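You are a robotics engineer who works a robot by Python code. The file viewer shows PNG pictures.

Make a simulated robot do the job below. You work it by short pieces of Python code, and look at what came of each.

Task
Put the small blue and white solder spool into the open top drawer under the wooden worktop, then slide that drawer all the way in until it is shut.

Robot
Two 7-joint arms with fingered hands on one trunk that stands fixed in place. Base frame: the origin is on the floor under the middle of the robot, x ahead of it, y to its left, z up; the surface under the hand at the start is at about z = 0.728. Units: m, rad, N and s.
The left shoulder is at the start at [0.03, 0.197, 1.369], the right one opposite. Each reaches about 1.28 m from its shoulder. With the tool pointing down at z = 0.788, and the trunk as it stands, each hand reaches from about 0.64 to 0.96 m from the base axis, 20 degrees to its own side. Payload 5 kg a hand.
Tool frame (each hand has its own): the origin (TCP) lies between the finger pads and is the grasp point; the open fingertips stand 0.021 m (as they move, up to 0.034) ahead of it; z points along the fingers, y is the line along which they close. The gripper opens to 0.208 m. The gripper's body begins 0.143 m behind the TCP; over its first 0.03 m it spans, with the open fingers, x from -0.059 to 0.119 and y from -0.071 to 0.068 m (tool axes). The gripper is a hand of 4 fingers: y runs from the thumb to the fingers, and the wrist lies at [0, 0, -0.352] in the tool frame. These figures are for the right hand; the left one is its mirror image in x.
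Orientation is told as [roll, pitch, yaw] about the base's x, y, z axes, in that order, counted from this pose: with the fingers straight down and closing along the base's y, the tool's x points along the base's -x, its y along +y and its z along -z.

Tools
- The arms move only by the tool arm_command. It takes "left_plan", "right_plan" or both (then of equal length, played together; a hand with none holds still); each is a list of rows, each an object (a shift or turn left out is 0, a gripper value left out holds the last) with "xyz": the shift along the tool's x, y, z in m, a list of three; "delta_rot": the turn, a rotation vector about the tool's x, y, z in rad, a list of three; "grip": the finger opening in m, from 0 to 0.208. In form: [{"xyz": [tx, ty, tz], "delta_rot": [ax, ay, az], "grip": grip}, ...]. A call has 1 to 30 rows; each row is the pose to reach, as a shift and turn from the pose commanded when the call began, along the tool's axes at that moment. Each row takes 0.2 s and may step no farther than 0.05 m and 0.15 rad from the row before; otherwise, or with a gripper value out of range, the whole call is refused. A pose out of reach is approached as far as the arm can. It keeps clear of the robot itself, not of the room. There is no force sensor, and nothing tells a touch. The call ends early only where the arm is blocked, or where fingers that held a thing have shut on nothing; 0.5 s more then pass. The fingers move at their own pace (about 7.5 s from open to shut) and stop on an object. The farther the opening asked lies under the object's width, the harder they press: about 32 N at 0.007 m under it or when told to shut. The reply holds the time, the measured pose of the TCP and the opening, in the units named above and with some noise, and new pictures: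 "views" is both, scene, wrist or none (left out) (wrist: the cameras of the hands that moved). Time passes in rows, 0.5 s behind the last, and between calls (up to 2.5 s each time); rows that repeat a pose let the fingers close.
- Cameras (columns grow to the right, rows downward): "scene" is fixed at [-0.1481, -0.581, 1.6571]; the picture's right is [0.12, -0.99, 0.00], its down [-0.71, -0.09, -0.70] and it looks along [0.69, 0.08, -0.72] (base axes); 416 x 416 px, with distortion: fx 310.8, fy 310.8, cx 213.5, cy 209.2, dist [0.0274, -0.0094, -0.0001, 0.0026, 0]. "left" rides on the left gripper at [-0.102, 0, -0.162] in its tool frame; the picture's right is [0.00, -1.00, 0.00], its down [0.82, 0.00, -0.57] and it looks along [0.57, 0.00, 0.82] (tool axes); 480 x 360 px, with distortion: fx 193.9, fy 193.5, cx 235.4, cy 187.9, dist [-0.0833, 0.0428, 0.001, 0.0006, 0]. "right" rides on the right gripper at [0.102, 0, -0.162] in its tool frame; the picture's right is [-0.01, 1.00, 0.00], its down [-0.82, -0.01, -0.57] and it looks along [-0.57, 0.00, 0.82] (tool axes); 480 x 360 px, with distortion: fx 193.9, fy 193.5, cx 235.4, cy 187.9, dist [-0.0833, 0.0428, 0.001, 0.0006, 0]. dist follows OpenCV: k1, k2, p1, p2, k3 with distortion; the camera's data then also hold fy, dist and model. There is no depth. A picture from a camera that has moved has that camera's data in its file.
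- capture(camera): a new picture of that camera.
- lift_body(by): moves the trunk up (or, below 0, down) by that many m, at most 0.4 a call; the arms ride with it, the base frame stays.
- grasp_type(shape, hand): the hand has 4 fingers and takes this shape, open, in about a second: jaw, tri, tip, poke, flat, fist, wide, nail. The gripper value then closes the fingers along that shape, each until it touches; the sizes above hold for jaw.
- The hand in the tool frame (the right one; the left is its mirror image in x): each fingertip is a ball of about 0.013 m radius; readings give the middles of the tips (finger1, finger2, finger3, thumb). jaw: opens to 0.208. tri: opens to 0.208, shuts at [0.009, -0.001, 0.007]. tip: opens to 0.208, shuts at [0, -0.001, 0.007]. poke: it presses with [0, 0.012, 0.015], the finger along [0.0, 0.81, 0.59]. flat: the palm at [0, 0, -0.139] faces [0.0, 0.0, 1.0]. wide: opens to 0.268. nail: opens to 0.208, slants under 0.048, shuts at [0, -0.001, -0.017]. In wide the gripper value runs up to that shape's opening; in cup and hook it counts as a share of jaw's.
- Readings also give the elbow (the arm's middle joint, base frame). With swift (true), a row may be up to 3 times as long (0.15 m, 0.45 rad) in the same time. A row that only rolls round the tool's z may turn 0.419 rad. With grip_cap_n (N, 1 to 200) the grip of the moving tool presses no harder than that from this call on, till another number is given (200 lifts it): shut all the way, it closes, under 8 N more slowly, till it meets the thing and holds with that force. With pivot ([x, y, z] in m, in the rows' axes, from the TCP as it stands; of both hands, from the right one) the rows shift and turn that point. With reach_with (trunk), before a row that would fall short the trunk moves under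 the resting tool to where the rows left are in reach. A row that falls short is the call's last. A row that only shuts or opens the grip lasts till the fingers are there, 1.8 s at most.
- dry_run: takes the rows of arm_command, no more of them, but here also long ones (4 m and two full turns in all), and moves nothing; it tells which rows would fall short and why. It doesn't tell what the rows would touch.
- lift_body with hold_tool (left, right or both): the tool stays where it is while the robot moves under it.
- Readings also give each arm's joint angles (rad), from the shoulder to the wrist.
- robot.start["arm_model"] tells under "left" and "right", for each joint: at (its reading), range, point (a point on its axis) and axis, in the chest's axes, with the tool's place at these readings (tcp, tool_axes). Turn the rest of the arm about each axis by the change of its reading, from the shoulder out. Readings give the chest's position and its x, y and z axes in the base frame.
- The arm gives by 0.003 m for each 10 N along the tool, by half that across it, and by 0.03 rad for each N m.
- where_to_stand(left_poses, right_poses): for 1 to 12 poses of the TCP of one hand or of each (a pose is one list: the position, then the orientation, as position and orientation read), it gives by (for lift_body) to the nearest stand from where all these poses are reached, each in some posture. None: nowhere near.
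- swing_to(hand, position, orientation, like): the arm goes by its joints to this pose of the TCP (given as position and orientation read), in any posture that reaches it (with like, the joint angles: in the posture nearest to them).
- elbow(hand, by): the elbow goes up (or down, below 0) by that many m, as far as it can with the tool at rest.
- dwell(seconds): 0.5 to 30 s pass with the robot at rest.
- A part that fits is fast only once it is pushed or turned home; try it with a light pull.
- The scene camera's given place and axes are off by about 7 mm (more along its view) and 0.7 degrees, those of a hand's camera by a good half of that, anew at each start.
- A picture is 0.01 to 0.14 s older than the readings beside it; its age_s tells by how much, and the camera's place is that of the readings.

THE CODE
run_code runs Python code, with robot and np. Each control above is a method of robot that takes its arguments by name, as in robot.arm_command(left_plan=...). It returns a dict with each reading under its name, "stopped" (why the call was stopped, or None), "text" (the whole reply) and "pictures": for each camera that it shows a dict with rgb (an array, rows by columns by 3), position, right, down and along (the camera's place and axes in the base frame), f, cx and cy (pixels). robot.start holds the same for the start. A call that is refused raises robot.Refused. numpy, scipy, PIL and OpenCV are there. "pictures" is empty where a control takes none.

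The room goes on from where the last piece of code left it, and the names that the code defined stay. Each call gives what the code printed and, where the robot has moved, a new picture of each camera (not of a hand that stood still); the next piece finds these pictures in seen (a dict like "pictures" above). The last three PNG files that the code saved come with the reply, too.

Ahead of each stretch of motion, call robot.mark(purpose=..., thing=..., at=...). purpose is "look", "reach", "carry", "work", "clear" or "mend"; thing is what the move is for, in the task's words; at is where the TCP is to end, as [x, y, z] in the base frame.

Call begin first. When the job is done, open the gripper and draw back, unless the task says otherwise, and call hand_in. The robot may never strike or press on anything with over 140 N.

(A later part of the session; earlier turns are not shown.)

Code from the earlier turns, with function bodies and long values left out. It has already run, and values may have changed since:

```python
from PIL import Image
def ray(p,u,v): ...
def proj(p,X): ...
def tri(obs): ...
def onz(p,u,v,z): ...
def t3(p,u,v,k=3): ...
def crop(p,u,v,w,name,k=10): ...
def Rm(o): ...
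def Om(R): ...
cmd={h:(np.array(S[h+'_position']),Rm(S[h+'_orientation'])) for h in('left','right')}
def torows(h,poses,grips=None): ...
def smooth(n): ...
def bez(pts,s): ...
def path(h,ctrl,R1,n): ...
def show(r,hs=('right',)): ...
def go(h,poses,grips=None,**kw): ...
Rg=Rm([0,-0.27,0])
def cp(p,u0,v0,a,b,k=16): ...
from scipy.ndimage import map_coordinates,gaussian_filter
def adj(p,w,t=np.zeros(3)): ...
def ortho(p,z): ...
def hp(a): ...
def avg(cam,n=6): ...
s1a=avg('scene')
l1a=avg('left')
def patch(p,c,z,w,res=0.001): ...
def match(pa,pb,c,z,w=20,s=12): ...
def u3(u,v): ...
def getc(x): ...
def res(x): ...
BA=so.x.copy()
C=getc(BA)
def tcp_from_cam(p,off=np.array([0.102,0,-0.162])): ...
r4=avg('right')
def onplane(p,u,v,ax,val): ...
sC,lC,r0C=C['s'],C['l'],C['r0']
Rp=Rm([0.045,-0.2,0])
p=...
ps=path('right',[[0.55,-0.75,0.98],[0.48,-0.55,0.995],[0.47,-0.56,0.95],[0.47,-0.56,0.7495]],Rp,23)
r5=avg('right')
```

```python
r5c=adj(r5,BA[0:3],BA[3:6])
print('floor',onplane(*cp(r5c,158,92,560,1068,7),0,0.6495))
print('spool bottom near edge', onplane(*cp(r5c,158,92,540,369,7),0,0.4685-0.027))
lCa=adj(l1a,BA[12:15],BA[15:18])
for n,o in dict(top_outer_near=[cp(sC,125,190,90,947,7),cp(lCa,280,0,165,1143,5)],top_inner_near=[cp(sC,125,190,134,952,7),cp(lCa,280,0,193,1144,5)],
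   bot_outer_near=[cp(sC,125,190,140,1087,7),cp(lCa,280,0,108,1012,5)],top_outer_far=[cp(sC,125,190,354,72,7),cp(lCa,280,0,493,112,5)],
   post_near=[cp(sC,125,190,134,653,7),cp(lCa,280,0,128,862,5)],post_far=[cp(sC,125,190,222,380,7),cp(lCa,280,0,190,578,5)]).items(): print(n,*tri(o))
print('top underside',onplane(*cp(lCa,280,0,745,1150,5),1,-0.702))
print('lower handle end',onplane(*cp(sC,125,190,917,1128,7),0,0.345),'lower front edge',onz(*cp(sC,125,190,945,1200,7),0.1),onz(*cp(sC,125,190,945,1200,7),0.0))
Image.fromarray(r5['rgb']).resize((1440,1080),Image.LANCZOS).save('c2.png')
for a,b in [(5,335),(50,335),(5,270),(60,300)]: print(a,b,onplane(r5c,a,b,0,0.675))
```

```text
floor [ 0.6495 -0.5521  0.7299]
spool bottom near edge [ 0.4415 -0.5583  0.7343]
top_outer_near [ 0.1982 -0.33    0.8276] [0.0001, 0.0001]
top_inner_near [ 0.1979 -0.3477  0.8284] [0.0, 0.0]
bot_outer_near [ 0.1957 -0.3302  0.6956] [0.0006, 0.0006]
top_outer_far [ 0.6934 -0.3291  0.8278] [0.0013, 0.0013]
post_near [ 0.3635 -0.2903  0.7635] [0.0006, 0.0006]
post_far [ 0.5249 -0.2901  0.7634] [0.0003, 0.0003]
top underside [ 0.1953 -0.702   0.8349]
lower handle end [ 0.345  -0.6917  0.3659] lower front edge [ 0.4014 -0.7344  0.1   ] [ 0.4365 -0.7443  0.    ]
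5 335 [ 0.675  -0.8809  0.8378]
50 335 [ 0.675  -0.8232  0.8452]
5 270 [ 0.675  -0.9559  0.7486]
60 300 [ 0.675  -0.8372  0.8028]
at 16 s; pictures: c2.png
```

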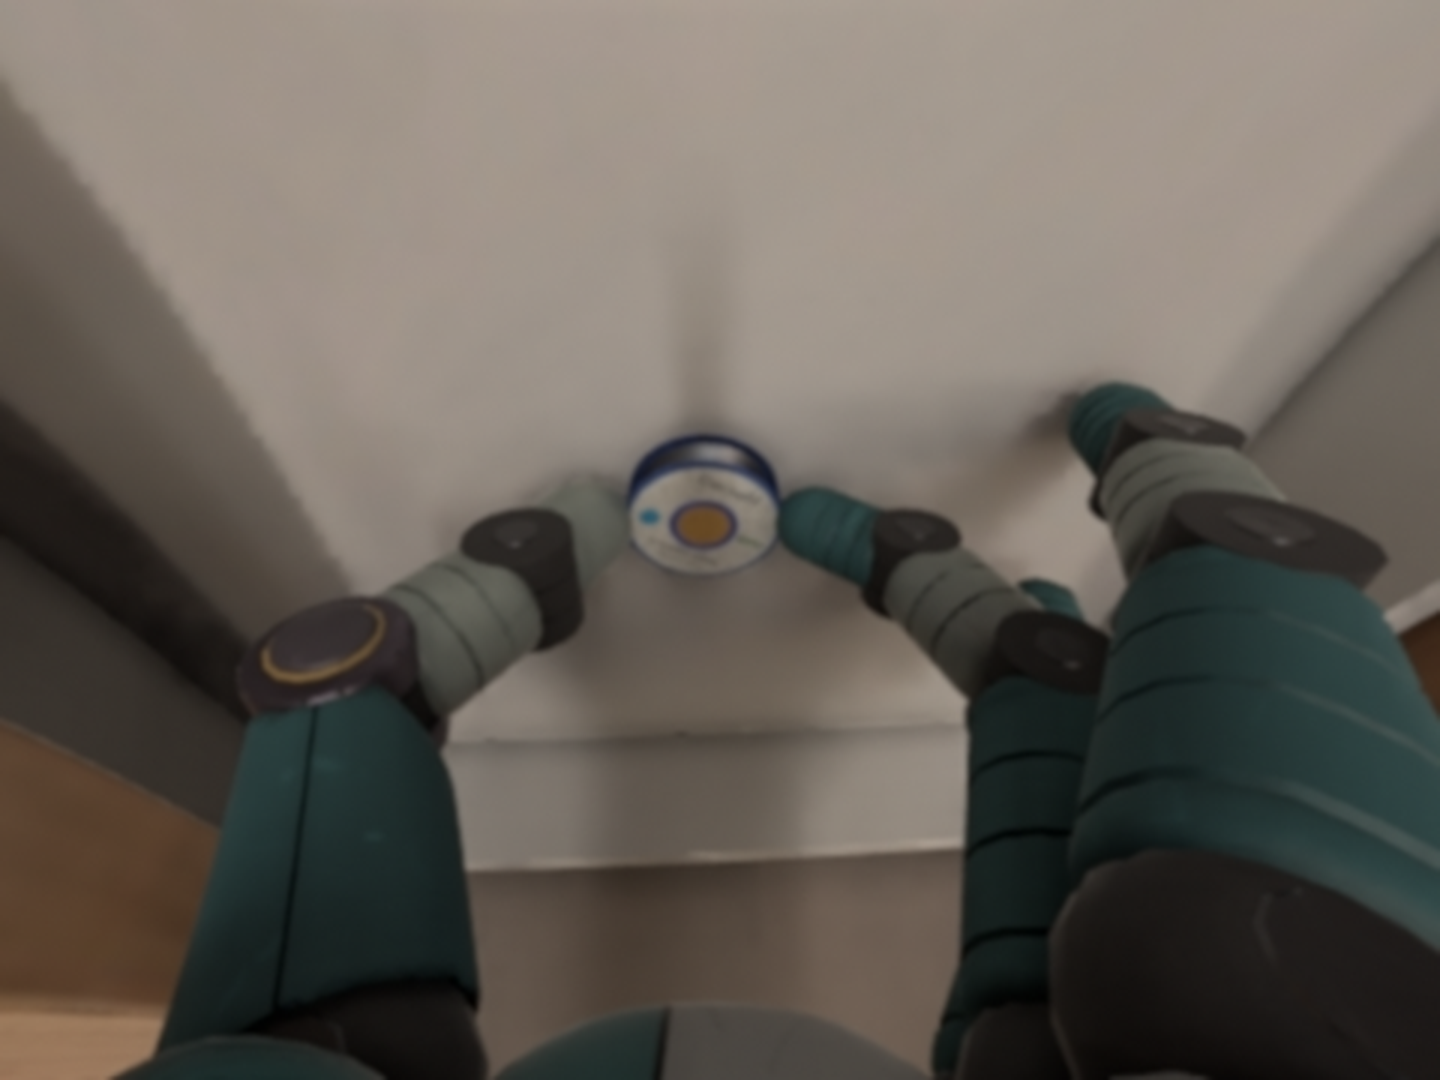

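```python
tgt=cmd['right'][0]+[0,0,-0.004]
r=go('right',[(tgt+[0,0,0.0015],Rp),(tgt,Rp)])
robot.mark(purpose='clear',thing='solder spool',at=[0.49,-0.72,1.08])
r=go('right',[(tgt,Rp)],[0.078],views='wrist')
r6=avg('right');print(tcp_from_cam(r6));crop(r6,238,172,80,'c1.png',7)
```

```text
t 16.7 stopped None
{'right_position': [0.4698, -0.5599, 0.7551], 'right_orientation': [0.037, -0.204, -0.002], 'right_finger_gap': 0.0483, 'right_shape': 'tip', 'right_fingertips': [[0.0368, 0.1243, 0.0063], [0.0005, 0.0361, 0.0077], [-0.037, 0.1244, 0.0066], [0.0, -0.0403, 0.0061]], 'right_joint angles': [0.826, 0.855, -0.066, 1.957, -0.148, -0.04, -2.32], 'right_elbow': [0.2942, -0.5662, 1.5341], "right joints allow a turn about the tool's z of": [6.283, -2.094]}
chest [0.0033, -0.002, 1.3669]
t 18.5 stopped None
{'right_position': [0.4698, -0.5579, 0.7548], 'right_orientation': [0.033, -0.201, 0.001], 'right_finger_gap': 0.0836, 'right_shape': 'tip', 'right_fingertips': [[0.0369, 0.1614, -0.017], [0.0003, 0.0518, 0.0092], [-0.0369, 0.1636, -0.0187], [0.0005, -0.0584, 0.0047]], 'right_joint angles': [0.817, 0.857, -0.072, 1.96, -0.147, -0.047, -2.318], 'right_elbow': [0.2939, -0.5611, 1.5331], "right joints allow a turn about the tool's z of": [6.283, -2.094]}
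chest [0.0036, -0.002, 1.3668]
right [array([ 0.3353, -0.5625,  0.8931]), array([ 0.3353, -0.5625,  0.8931]), array([ 0.3353, -0.5625,  0.8931])]
(array([ 0.4677, -0.5568,  0.755 ]), array([ 0.0322, -0.2024,  0.0037]))
at 18 s; pictures: scene, right, c1.png
```

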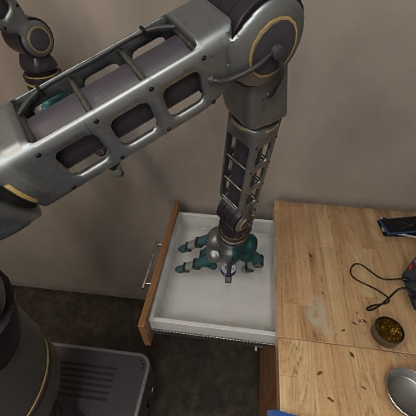

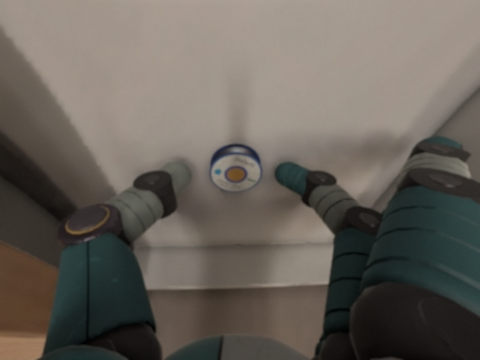

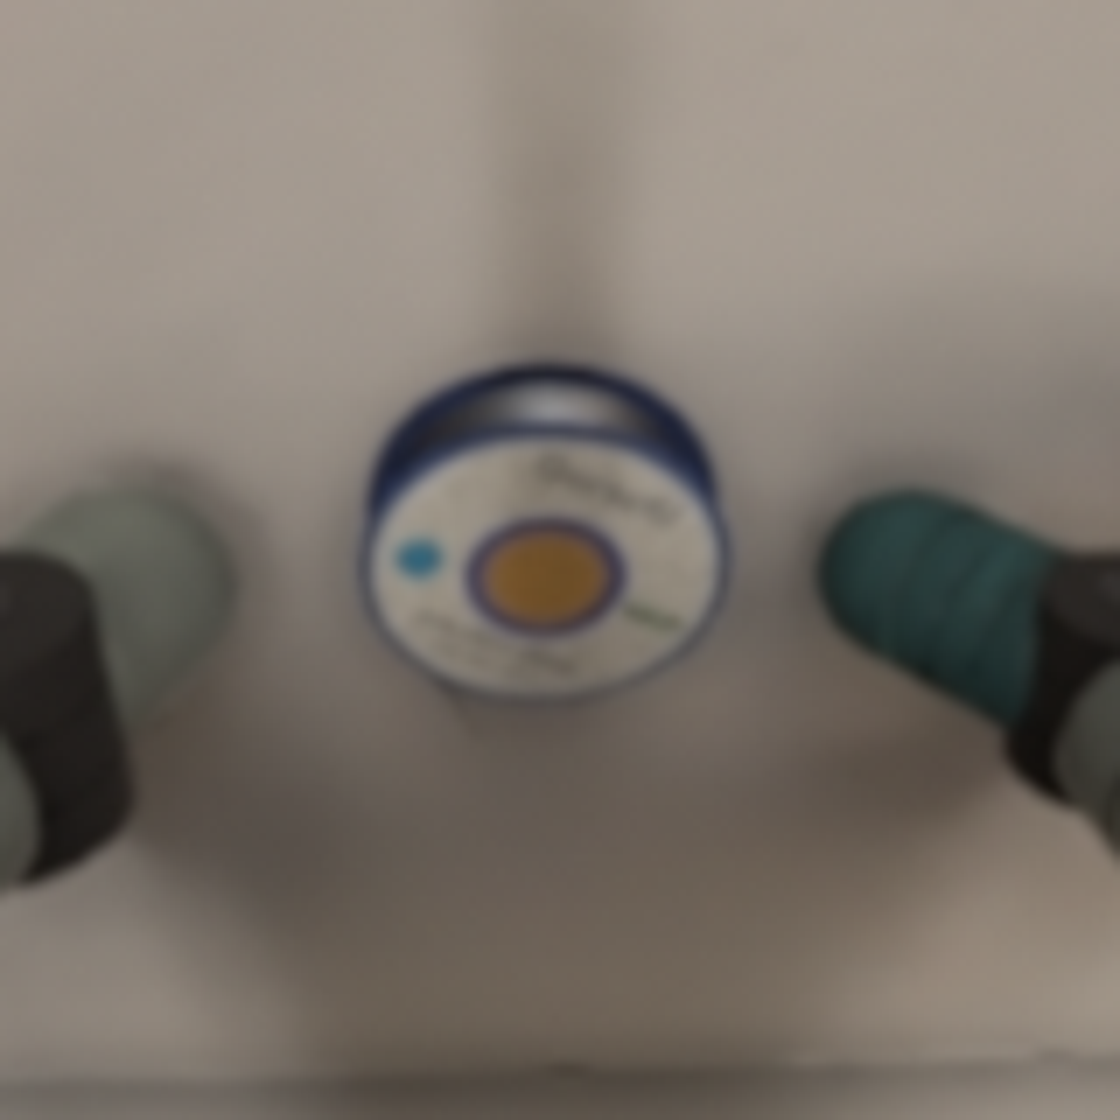

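```python
robot.mark(purpose='clear',thing='solder spool',at=[0.50,-0.74,1.09])
ps=path('right',[[0.47,-0.558,0.97],[0.475,-0.57,1.06],[0.50,-0.74,1.09]],Rm([0,-0.1,0]),15)
r=go('right',ps)
for roll in (-0.7,-0.9,-1.1):
  for yaw in (0,0.25):
    Rl=Rm([roll,0,yaw])
    d=robot.dry_run(left_plan=torows('left',[([0.47,-0.2,0.9],Rm([roll*.6,0,yaw*.6])),([0.445,-0.26,0.78],Rl),([0.445,-0.5,0.78],Rl),([0.445,-0.72,0.78],Rl)]))
    print(roll,yaw,d['text'])
```

```text
t 21.8 stopped None
{'right_position': [0.5005, -0.7378, 1.0934], 'right_orientation': [0.011, -0.101, -0.004], 'right_finger_gap': 0.078, 'right_shape': 'tip', 'right_fingertips': [[0.0371, 0.1615, -0.0171], [0.0003, 0.0518, 0.0092], [-0.0369, 0.1636, -0.0187], [0.0004, -0.0548, 0.0063]], 'right_joint angles': [0.66, 0.419, -0.241, 1.628, -0.059, 0.777, -2.414], 'right_elbow': [0.2081, -0.4824, 1.7127], "right joints allow a turn about the tool's z of": [6.283, -1.222]}
chest [0.0047, -0.0047, 1.3669]
-0.7 0 every row is in reach
left fingertips at the last pose, as now bent (base frame): [[0.483, -0.634, 0.701], [0.446, -0.634, 0.701], [0.409, -0.634, 0.701], [0.445, -0.814, 0.855]]
-0.7 0.25 every row is in reach
left fingertips at the last pose, as now bent (base frame): [[0.461, -0.628, 0.701], [0.425, -0.637, 0.701], [0.389, -0.646, 0.701], [0.469, -0.811, 0.855]]
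-0.9 0 every row is in reach
left fingertips at the last pose, as now bent (base frame): [[0.483, -0.652, 0.686], [0.446, -0.652, 0.686], [0.409, -0.652, 0.686], [0.445, -0.798, 0.873]]
-0.9 0.25 every row is in reach
left fingertips at the last pose, as now bent (base frame): [[0.465, -0.645, 0.686], [0.43, -0.654, 0.686], [0.394, -0.663, 0.686], [0.465, -0.796, 0.873]]
-1.1 0 every row is in reach
left fingertips at the last pose, as now bent (base frame): [[0.483, -0.673, 0.675], [0.446, -0.673, 0.674], [0.409, -0.673, 0.674], [0.445, -0.778, 0.887]]
-1.1 0.25 every row is in reach
left fingertips at the last pose, as now bent (base frame): [[0.471, -0.665, 0.675], [0.435, -0.674, 0.674], [0.399, -0.683, 0.674], [0.46, -0.777, 0.887]]
at 22 s; pictures: scene, right
```

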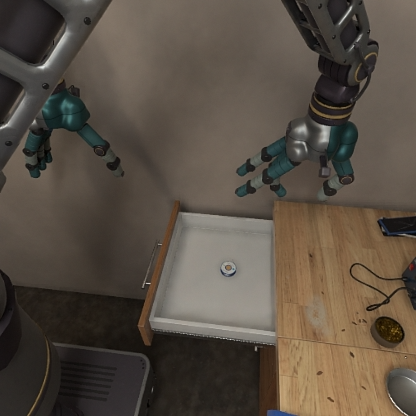

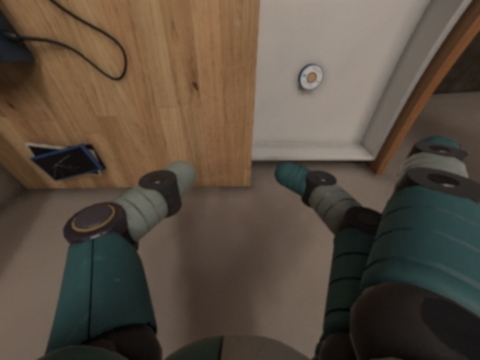

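```python
Rl=Rm([-1.25,0,0]);zl=Rl[:,2]
bar=np.array([0.4445,-0.2902,0.7635])
gl=bar-0.007*zl
print(r['left_position'],cmd['left'][0])
robot.mark(purpose='reach',thing='top drawer handle',at=gl.tolist())
ps=path('left',[[0.47,-0.10,0.93],gl-0.15*zl,gl-0.06*zl],Rl,26)
d=robot.dry_run(left_plan=torows('left',ps+[(gl,Rl),(gl+[0,-0.2,0],Rl),(gl+[0,-0.43,0],Rl)]));print(d['text'])
if d['text'].startswith('every row'):
    r=go('left',ps,0.055)
    l2=avg('left');Image.fromarray(l2['rgb']).resize((1440,1080),Image.LANCZOS).save('c1.png')
    s2=avg('scene');Image.fromarray(s2['rgb']).resize((1248,1248),Image.LANCZOS).save('c2.png');print(cmd['left'][0])
```

```text
[0.545, -0.0912, 1.0771] [ 0.5445 -0.0912  1.0774]
every row is in reach
left fingertips at the last pose, as now bent (base frame): [[0.483, -0.683, 0.655], [0.446, -0.683, 0.655], [0.409, -0.683, 0.654], [0.445, -0.756, 0.88]]
t 28.3 stopped None
{'left_position': [0.4442, -0.226, 0.7867], 'left_orientation': [-1.248, -0.006, 0.005], 'left_finger_gap': 0.0557, 'left_shape': 'jaw', 'left_fingertips': [[-0.0367, 0.04, 0.008], [-0.0003, 0.0404, 0.0079], [0.0371, 0.0396, 0.0079], [0.0006, -0.0432, 0.0066]], 'left_joint angles': [0.939, 1.801, 0.634, 1.834, -0.288, 0.239, 1.023], 'left_elbow': [0.3192, 0.4825, 1.1103], "left joints allow a turn about the tool's z of": [4.712, -3.142]}
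chest [0.0037, -0.0023, 1.367]
left [array([ 0.546 , -0.0722,  0.837 ]), array([ 0.546 , -0.0722,  0.837 ]), array([ 0.546 , -0.0722,  0.837 ])]
scene [array([-0.1481, -0.581 ,  1.6571]), array([-0.1481, -0.581 ,  1.6571]), array([-0.1481, -0.581 ,  1.6571])]
[ 0.4445 -0.2266  0.7846]
at 28 s; pictures: scene, left, c1.png, c2.png
```

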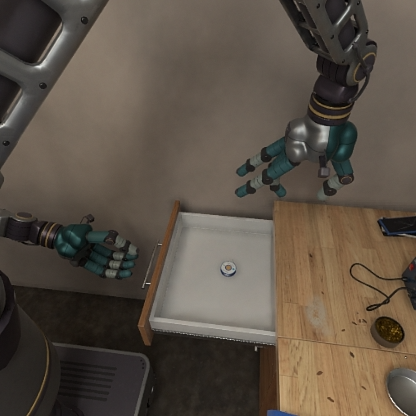

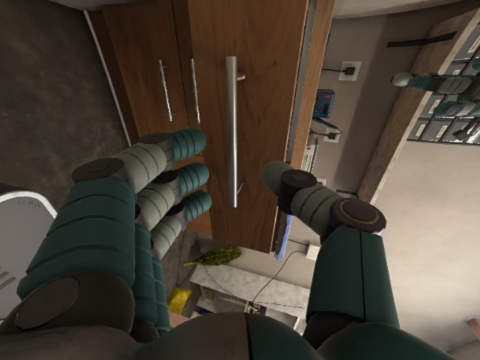

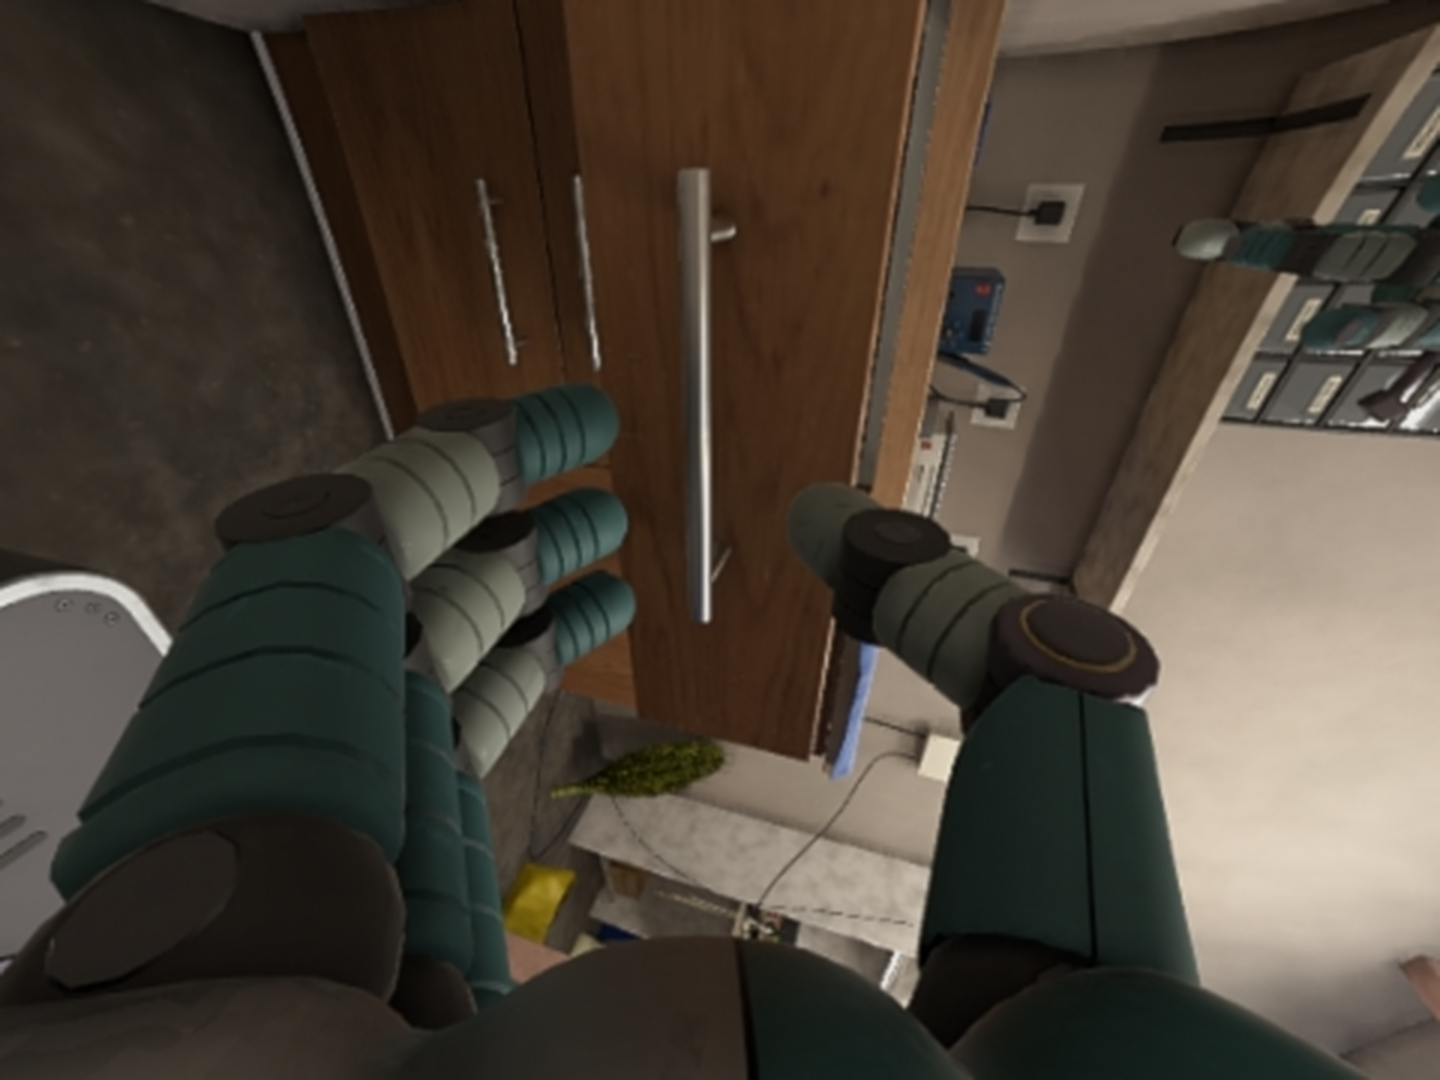

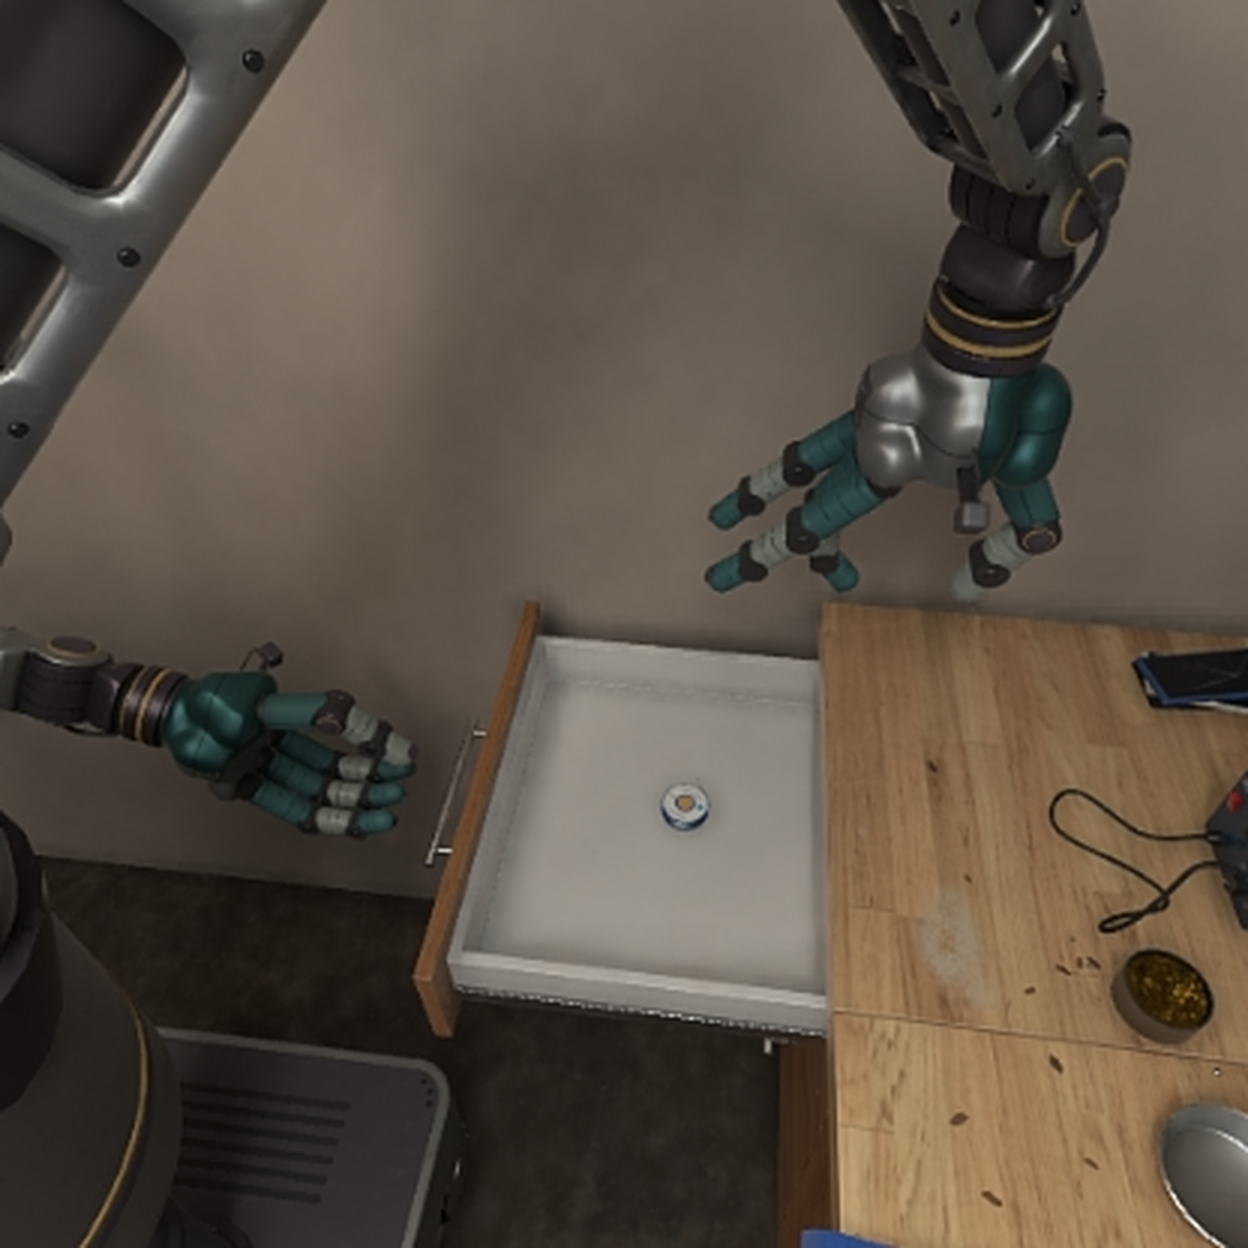

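```python
l2c=adj(l2,BA[12:15],BA[15:18])
for n,o in dict(hf=[t3(l2c,694,173),t3(lC,957,322),t3(sC,474,720)],hn=[t3(l2c,703,620),t3(lC,913,535),t3(sC,428,864)],
   cn=[t3(l2c,809,759),cp(lCa,280,0,165,1143,5),cp(sC,125,190,90,947,7)],
   low_near=[t3(l2c,513,364),cp(sC,125,190,917,1128,7)]).items(): print(n,*tri(o),*tri(o[:2]))
for n,(u,v,x) in dict(mf=(576,176,0.5445),mn=(597,369,0.3445),lf=(480,180,0.5445),ln=(513,364,0.3445)).items(): print(n,onplane(*t3(l2c,u,v),1,-0.69))
Rr=Rm(r['left_orientation']);tp=np.array(r['left_fingertips'])@Rr.T+np.array(r['left_position'])
print((proj(l2c,tp)+.5)*3,(proj(l2,tp)+.5)*3)
```

```text
hf [ 0.5449 -0.2898  0.761 ] [0.0011, 0.0009, 0.0013] [ 0.5442 -0.2905  0.7597] [0.0004, 0.0004]
hn [ 0.3451 -0.2911  0.7626] [0.0019, 0.0019, 0.0012] [ 0.3421 -0.2941  0.7598] [0.0007, 0.0007]
cn [ 0.1988 -0.3309  0.8257] [0.0028, 0.0019, 0.0015] [ 0.1964 -0.3332  0.8244] [0.002, 0.002]
low_near [ 0.3424 -0.6911  0.3731] [0.0001, 0.0001] [ 0.3424 -0.6911  0.3731] [0.0001, 0.0001]
mf [ 0.5438 -0.69    0.4914]
mn [ 0.3452 -0.69    0.4928]
lf [ 0.5421 -0.69    0.3738]
ln [ 0.3428 -0.69    0.374 ]
[[582.5434 415.6436]
 [593.9715 517.3972]
 [607.1689 602.3911]
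 [838.2002 520.9919]] [[580.0571 425.0451]
 [591.1814 526.742 ]
 [604.1483 611.5808]
 [836.9965 531.892 ]]
at 28 s; pictures: none, as the robot has not moved
```

```python
gl=np.array([0.4447,-0.2856,0.7613])
robot.mark(purpose='reach',thing='top drawer handle',at=gl.tolist())
ps=path('left',[gl],Rl,6)
r=go('left',ps+[ps[-1]],[0.05,0.045,0.04,0.035,0.03,0.026,0.0],grip_cap_n=20)
l3=avg('left');Image.fromarray(l3['rgb']).resize((1440,1080),Image.LANCZOS).save('c1.png')
```

```text
t 31.5 stopped None
{'left_position': [0.4461, -0.2844, 0.7636], 'left_orientation': [-1.248, -0.006, 0.005], 'left_finger_gap': 0.0065, 'left_shape': 'jaw', 'left_fingertips': [[-0.0373, 0.0157, 0.0093], [-0.0006, 0.0159, 0.0083], [0.037, 0.016, 0.0084], [0.0004, -0.0177, 0.0049]], 'left_joint angles': [0.859, 1.901, 0.642, 1.749, -0.274, 0.195, 1.009], 'left_elbow': [0.3372, 0.4303, 1.0832], "left joints allow a turn about the tool's z of": [4.712, -3.316]}
chest [0.0042, -0.004, 1.3667]
left [array([ 0.5472, -0.1313,  0.8123]), array([ 0.5472, -0.1313,  0.8123]), array([ 0.5472, -0.1313,  0.8123])]
at 32 s; pictures: scene, left, c1.png
```

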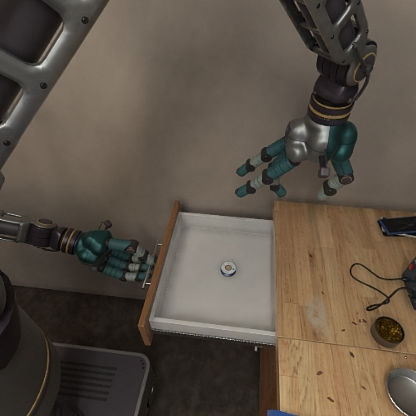

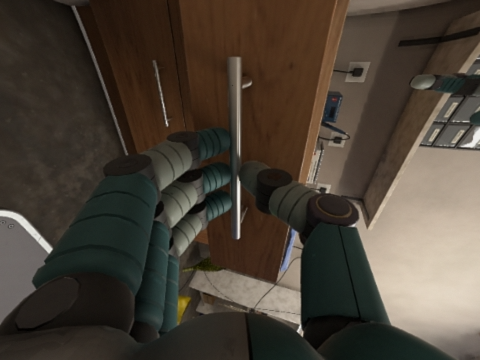

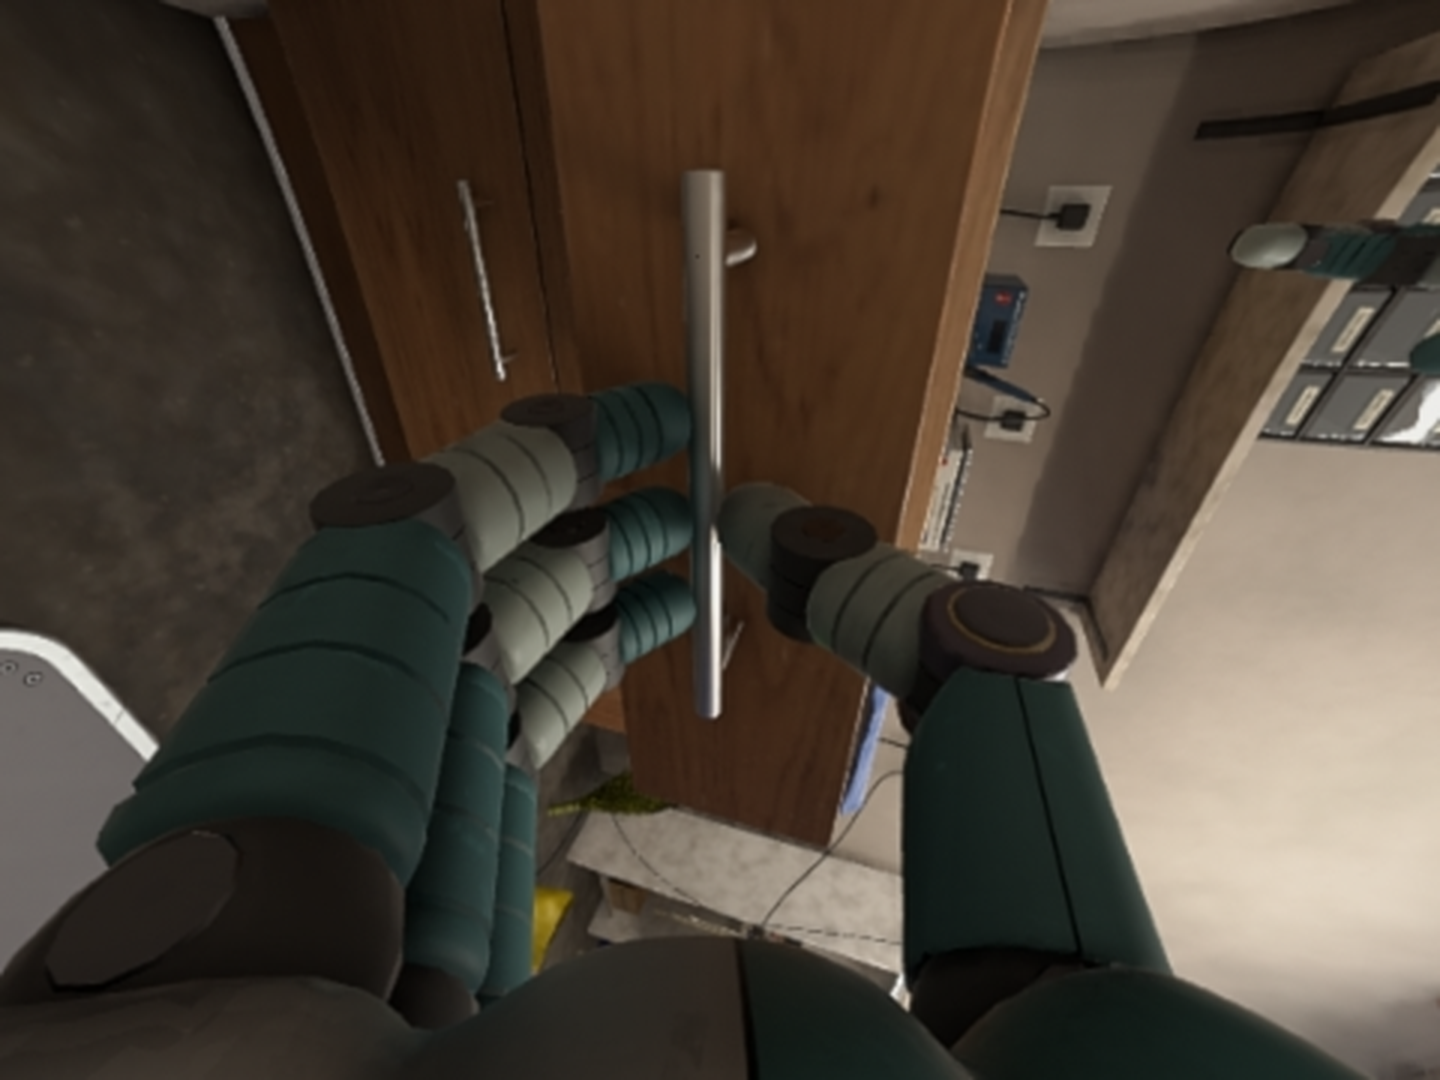

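```python
end=gl+[0,-0.403,0]
robot.mark(purpose='work',thing='top drawer',at=end.tolist())
ps=path('left',[end],Rl,24)
d=robot.dry_run(left_plan=torows('left',ps));print(d['text'])
if d['text'].startswith('every row'):
    r=go('left',ps)
    l4=avg('left');Image.fromarray(l4['rgb']).resize((1440,1080),Image.LANCZOS).save('c1.png')
    s4=avg('scene');Image.fromarray(s4['rgb']).crop((170,170,350,390)).resize((1080,1320),Image.BICUBIC).save('c2.png');print(cmd['left'][0])
```

```text
every row is in reach
left fingertips at the last pose, as now bent (base frame): [[0.482, -0.691, 0.746], [0.445, -0.69, 0.746], [0.408, -0.69, 0.746], [0.445, -0.698, 0.779]]
t 37.0 stopped None
{'left_position': [0.4465, -0.6848, 0.7625], 'left_orientation': [-1.253, -0.001, -0.002], 'left_finger_gap': 0.0066, 'left_shape': 'jaw', 'left_fingertips': [[-0.0374, 0.016, 0.0083], [-0.0006, 0.0159, 0.0083], [0.037, 0.016, 0.0084], [0.0005, -0.0174, 0.0058]], 'left_joint angles': [-0.3, 2.053, 0.538, 1.04, 1.665, 0.436, -0.079], 'left_elbow': [0.4122, -0.0237, 1.1771], "left joints allow a turn about the tool's z of": [3.491, -2.967]}
chest [0.005, -0.0036, 1.3671]
left [array([ 0.5484, -0.5311,  0.8125]), array([ 0.5484, -0.5311,  0.8125]), array([ 0.5484, -0.5311,  0.8125])]
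scene [array([-0.1481, -0.581 ,  1.6571]), array([-0.1481, -0.581 ,  1.6571]), array([-0.1481, -0.581 ,  1.6571])]
[ 0.4447 -0.6886  0.7613]
at 37 s; pictures: scene, left, c1.png, c2.png
```

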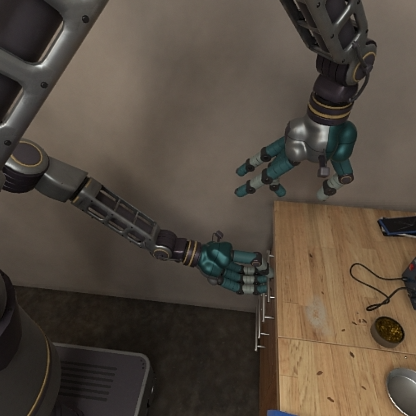

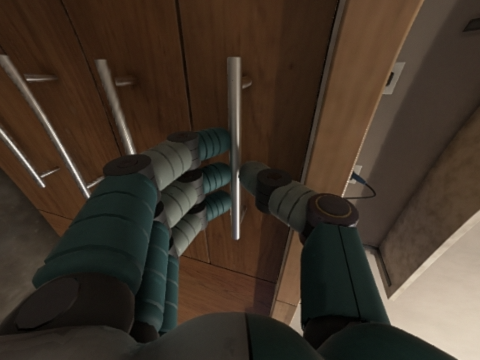

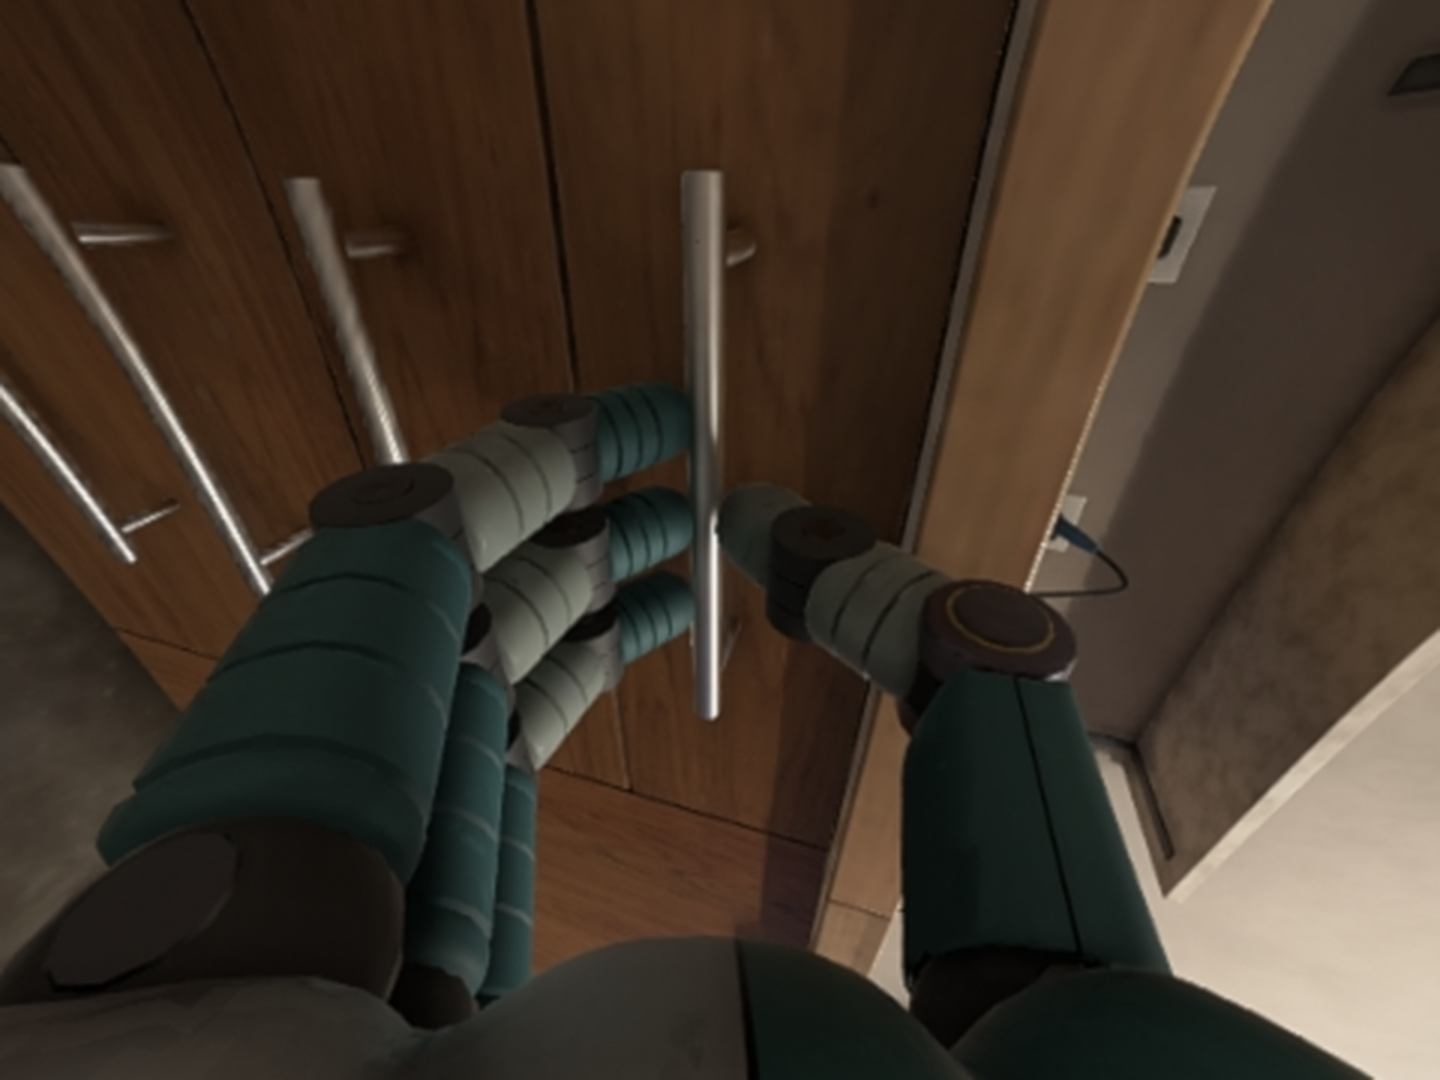

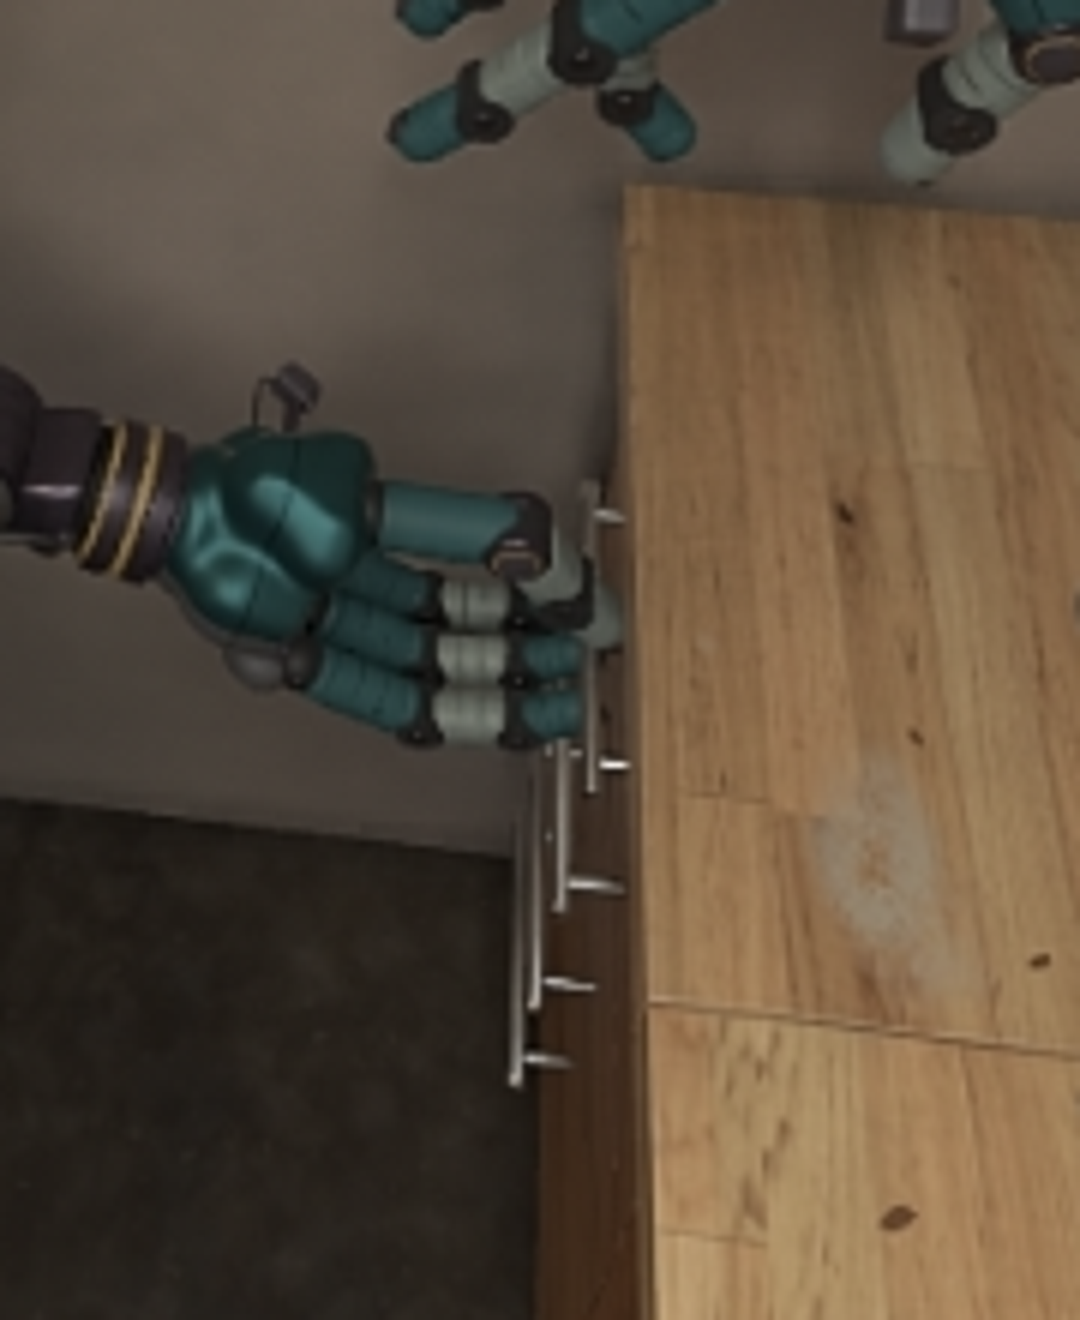

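```python
for a,b in [(593,792),(560,910),(534,1006),(515,1086)]: print(onplane(*cp(sC,170,170,a,b,6),0,0.3445))
back=end+[0,0.20,0.075]
robot.mark(purpose='clear',thing='top drawer',at=back.tolist())
ps=[(end,Rl)]+path('left',[end-0.07*zl,back],Rl,12)
gr=[0.032]+[0.036,0.04,0.045,0.05]+[0.12]*8
r=go('left',ps,gr)
l5=avg('left');Image.fromarray(l5['rgb']).resize((1440,1080),Image.LANCZOS).save('c1.png')
s5=avg('scene');Image.fromarray(s5['rgb']).crop((170,170,416,416)).resize((1230,1230),Image.BICUBIC).save('c2.png')
g=s5['rgb'].astype(float)[:,:,2]
for z in (0.7615,0.627,0.492,0.373):
    yy=np.arange(-0.70,-0.68,0.0005);xx=np.arange(0.385,0.47,0.005)
    sc=[map_coordinates(g,proj(sC,np.array([[x,y,z] for x in xx])).T[::-1],order=3).mean() for y in yy]
    print(z,'handle y',round(yy[int(np.argmax(sc))],4))
```

```text
[ 0.3445 -0.6928  0.768 ]
[ 0.3445 -0.6913  0.6312]
[ 0.3445 -0.6902  0.498 ]
[ 0.3445 -0.6908  0.3684]
t 40.9 stopped None
{'left_position': [0.4445, -0.4873, 0.8384], 'left_orientation': [-1.247, -0.004, 0.001], 'left_finger_gap': 0.1202, 'left_shape': 'jaw', 'left_fingertips': [[-0.0369, 0.0717, 0.0097], [0.0007, 0.0724, 0.0088], [0.037, 0.0726, 0.0095], [-0.0002, -0.0751, 0.0063]], 'left_joint angles': [0.019, 1.71, 0.405, 1.677, 1.909, 0.531, -0.475], 'left_elbow': [0.4981, 0.1556, 1.2714], "left joints allow a turn about the tool's z of": [3.491, -4.887]}
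chest [0.0054, -0.0032, 1.3669]
left [array([ 0.5489, -0.3328,  0.888 ]), array([ 0.5489, -0.3328,  0.888 ]), array([ 0.5489, -0.3328,  0.888 ])]
scene [array([-0.1481, -0.581 ,  1.6571]), array([-0.1481, -0.581 ,  1.6571]), array([-0.1481, -0.581 ,  1.6571])]
0.7615 handle y -0.6925
0.627 handle y -0.692
0.492 handle y -0.691
0.373 handle y -0.6905
at 41 s; pictures: scene, left, c1.png, c2.png
```

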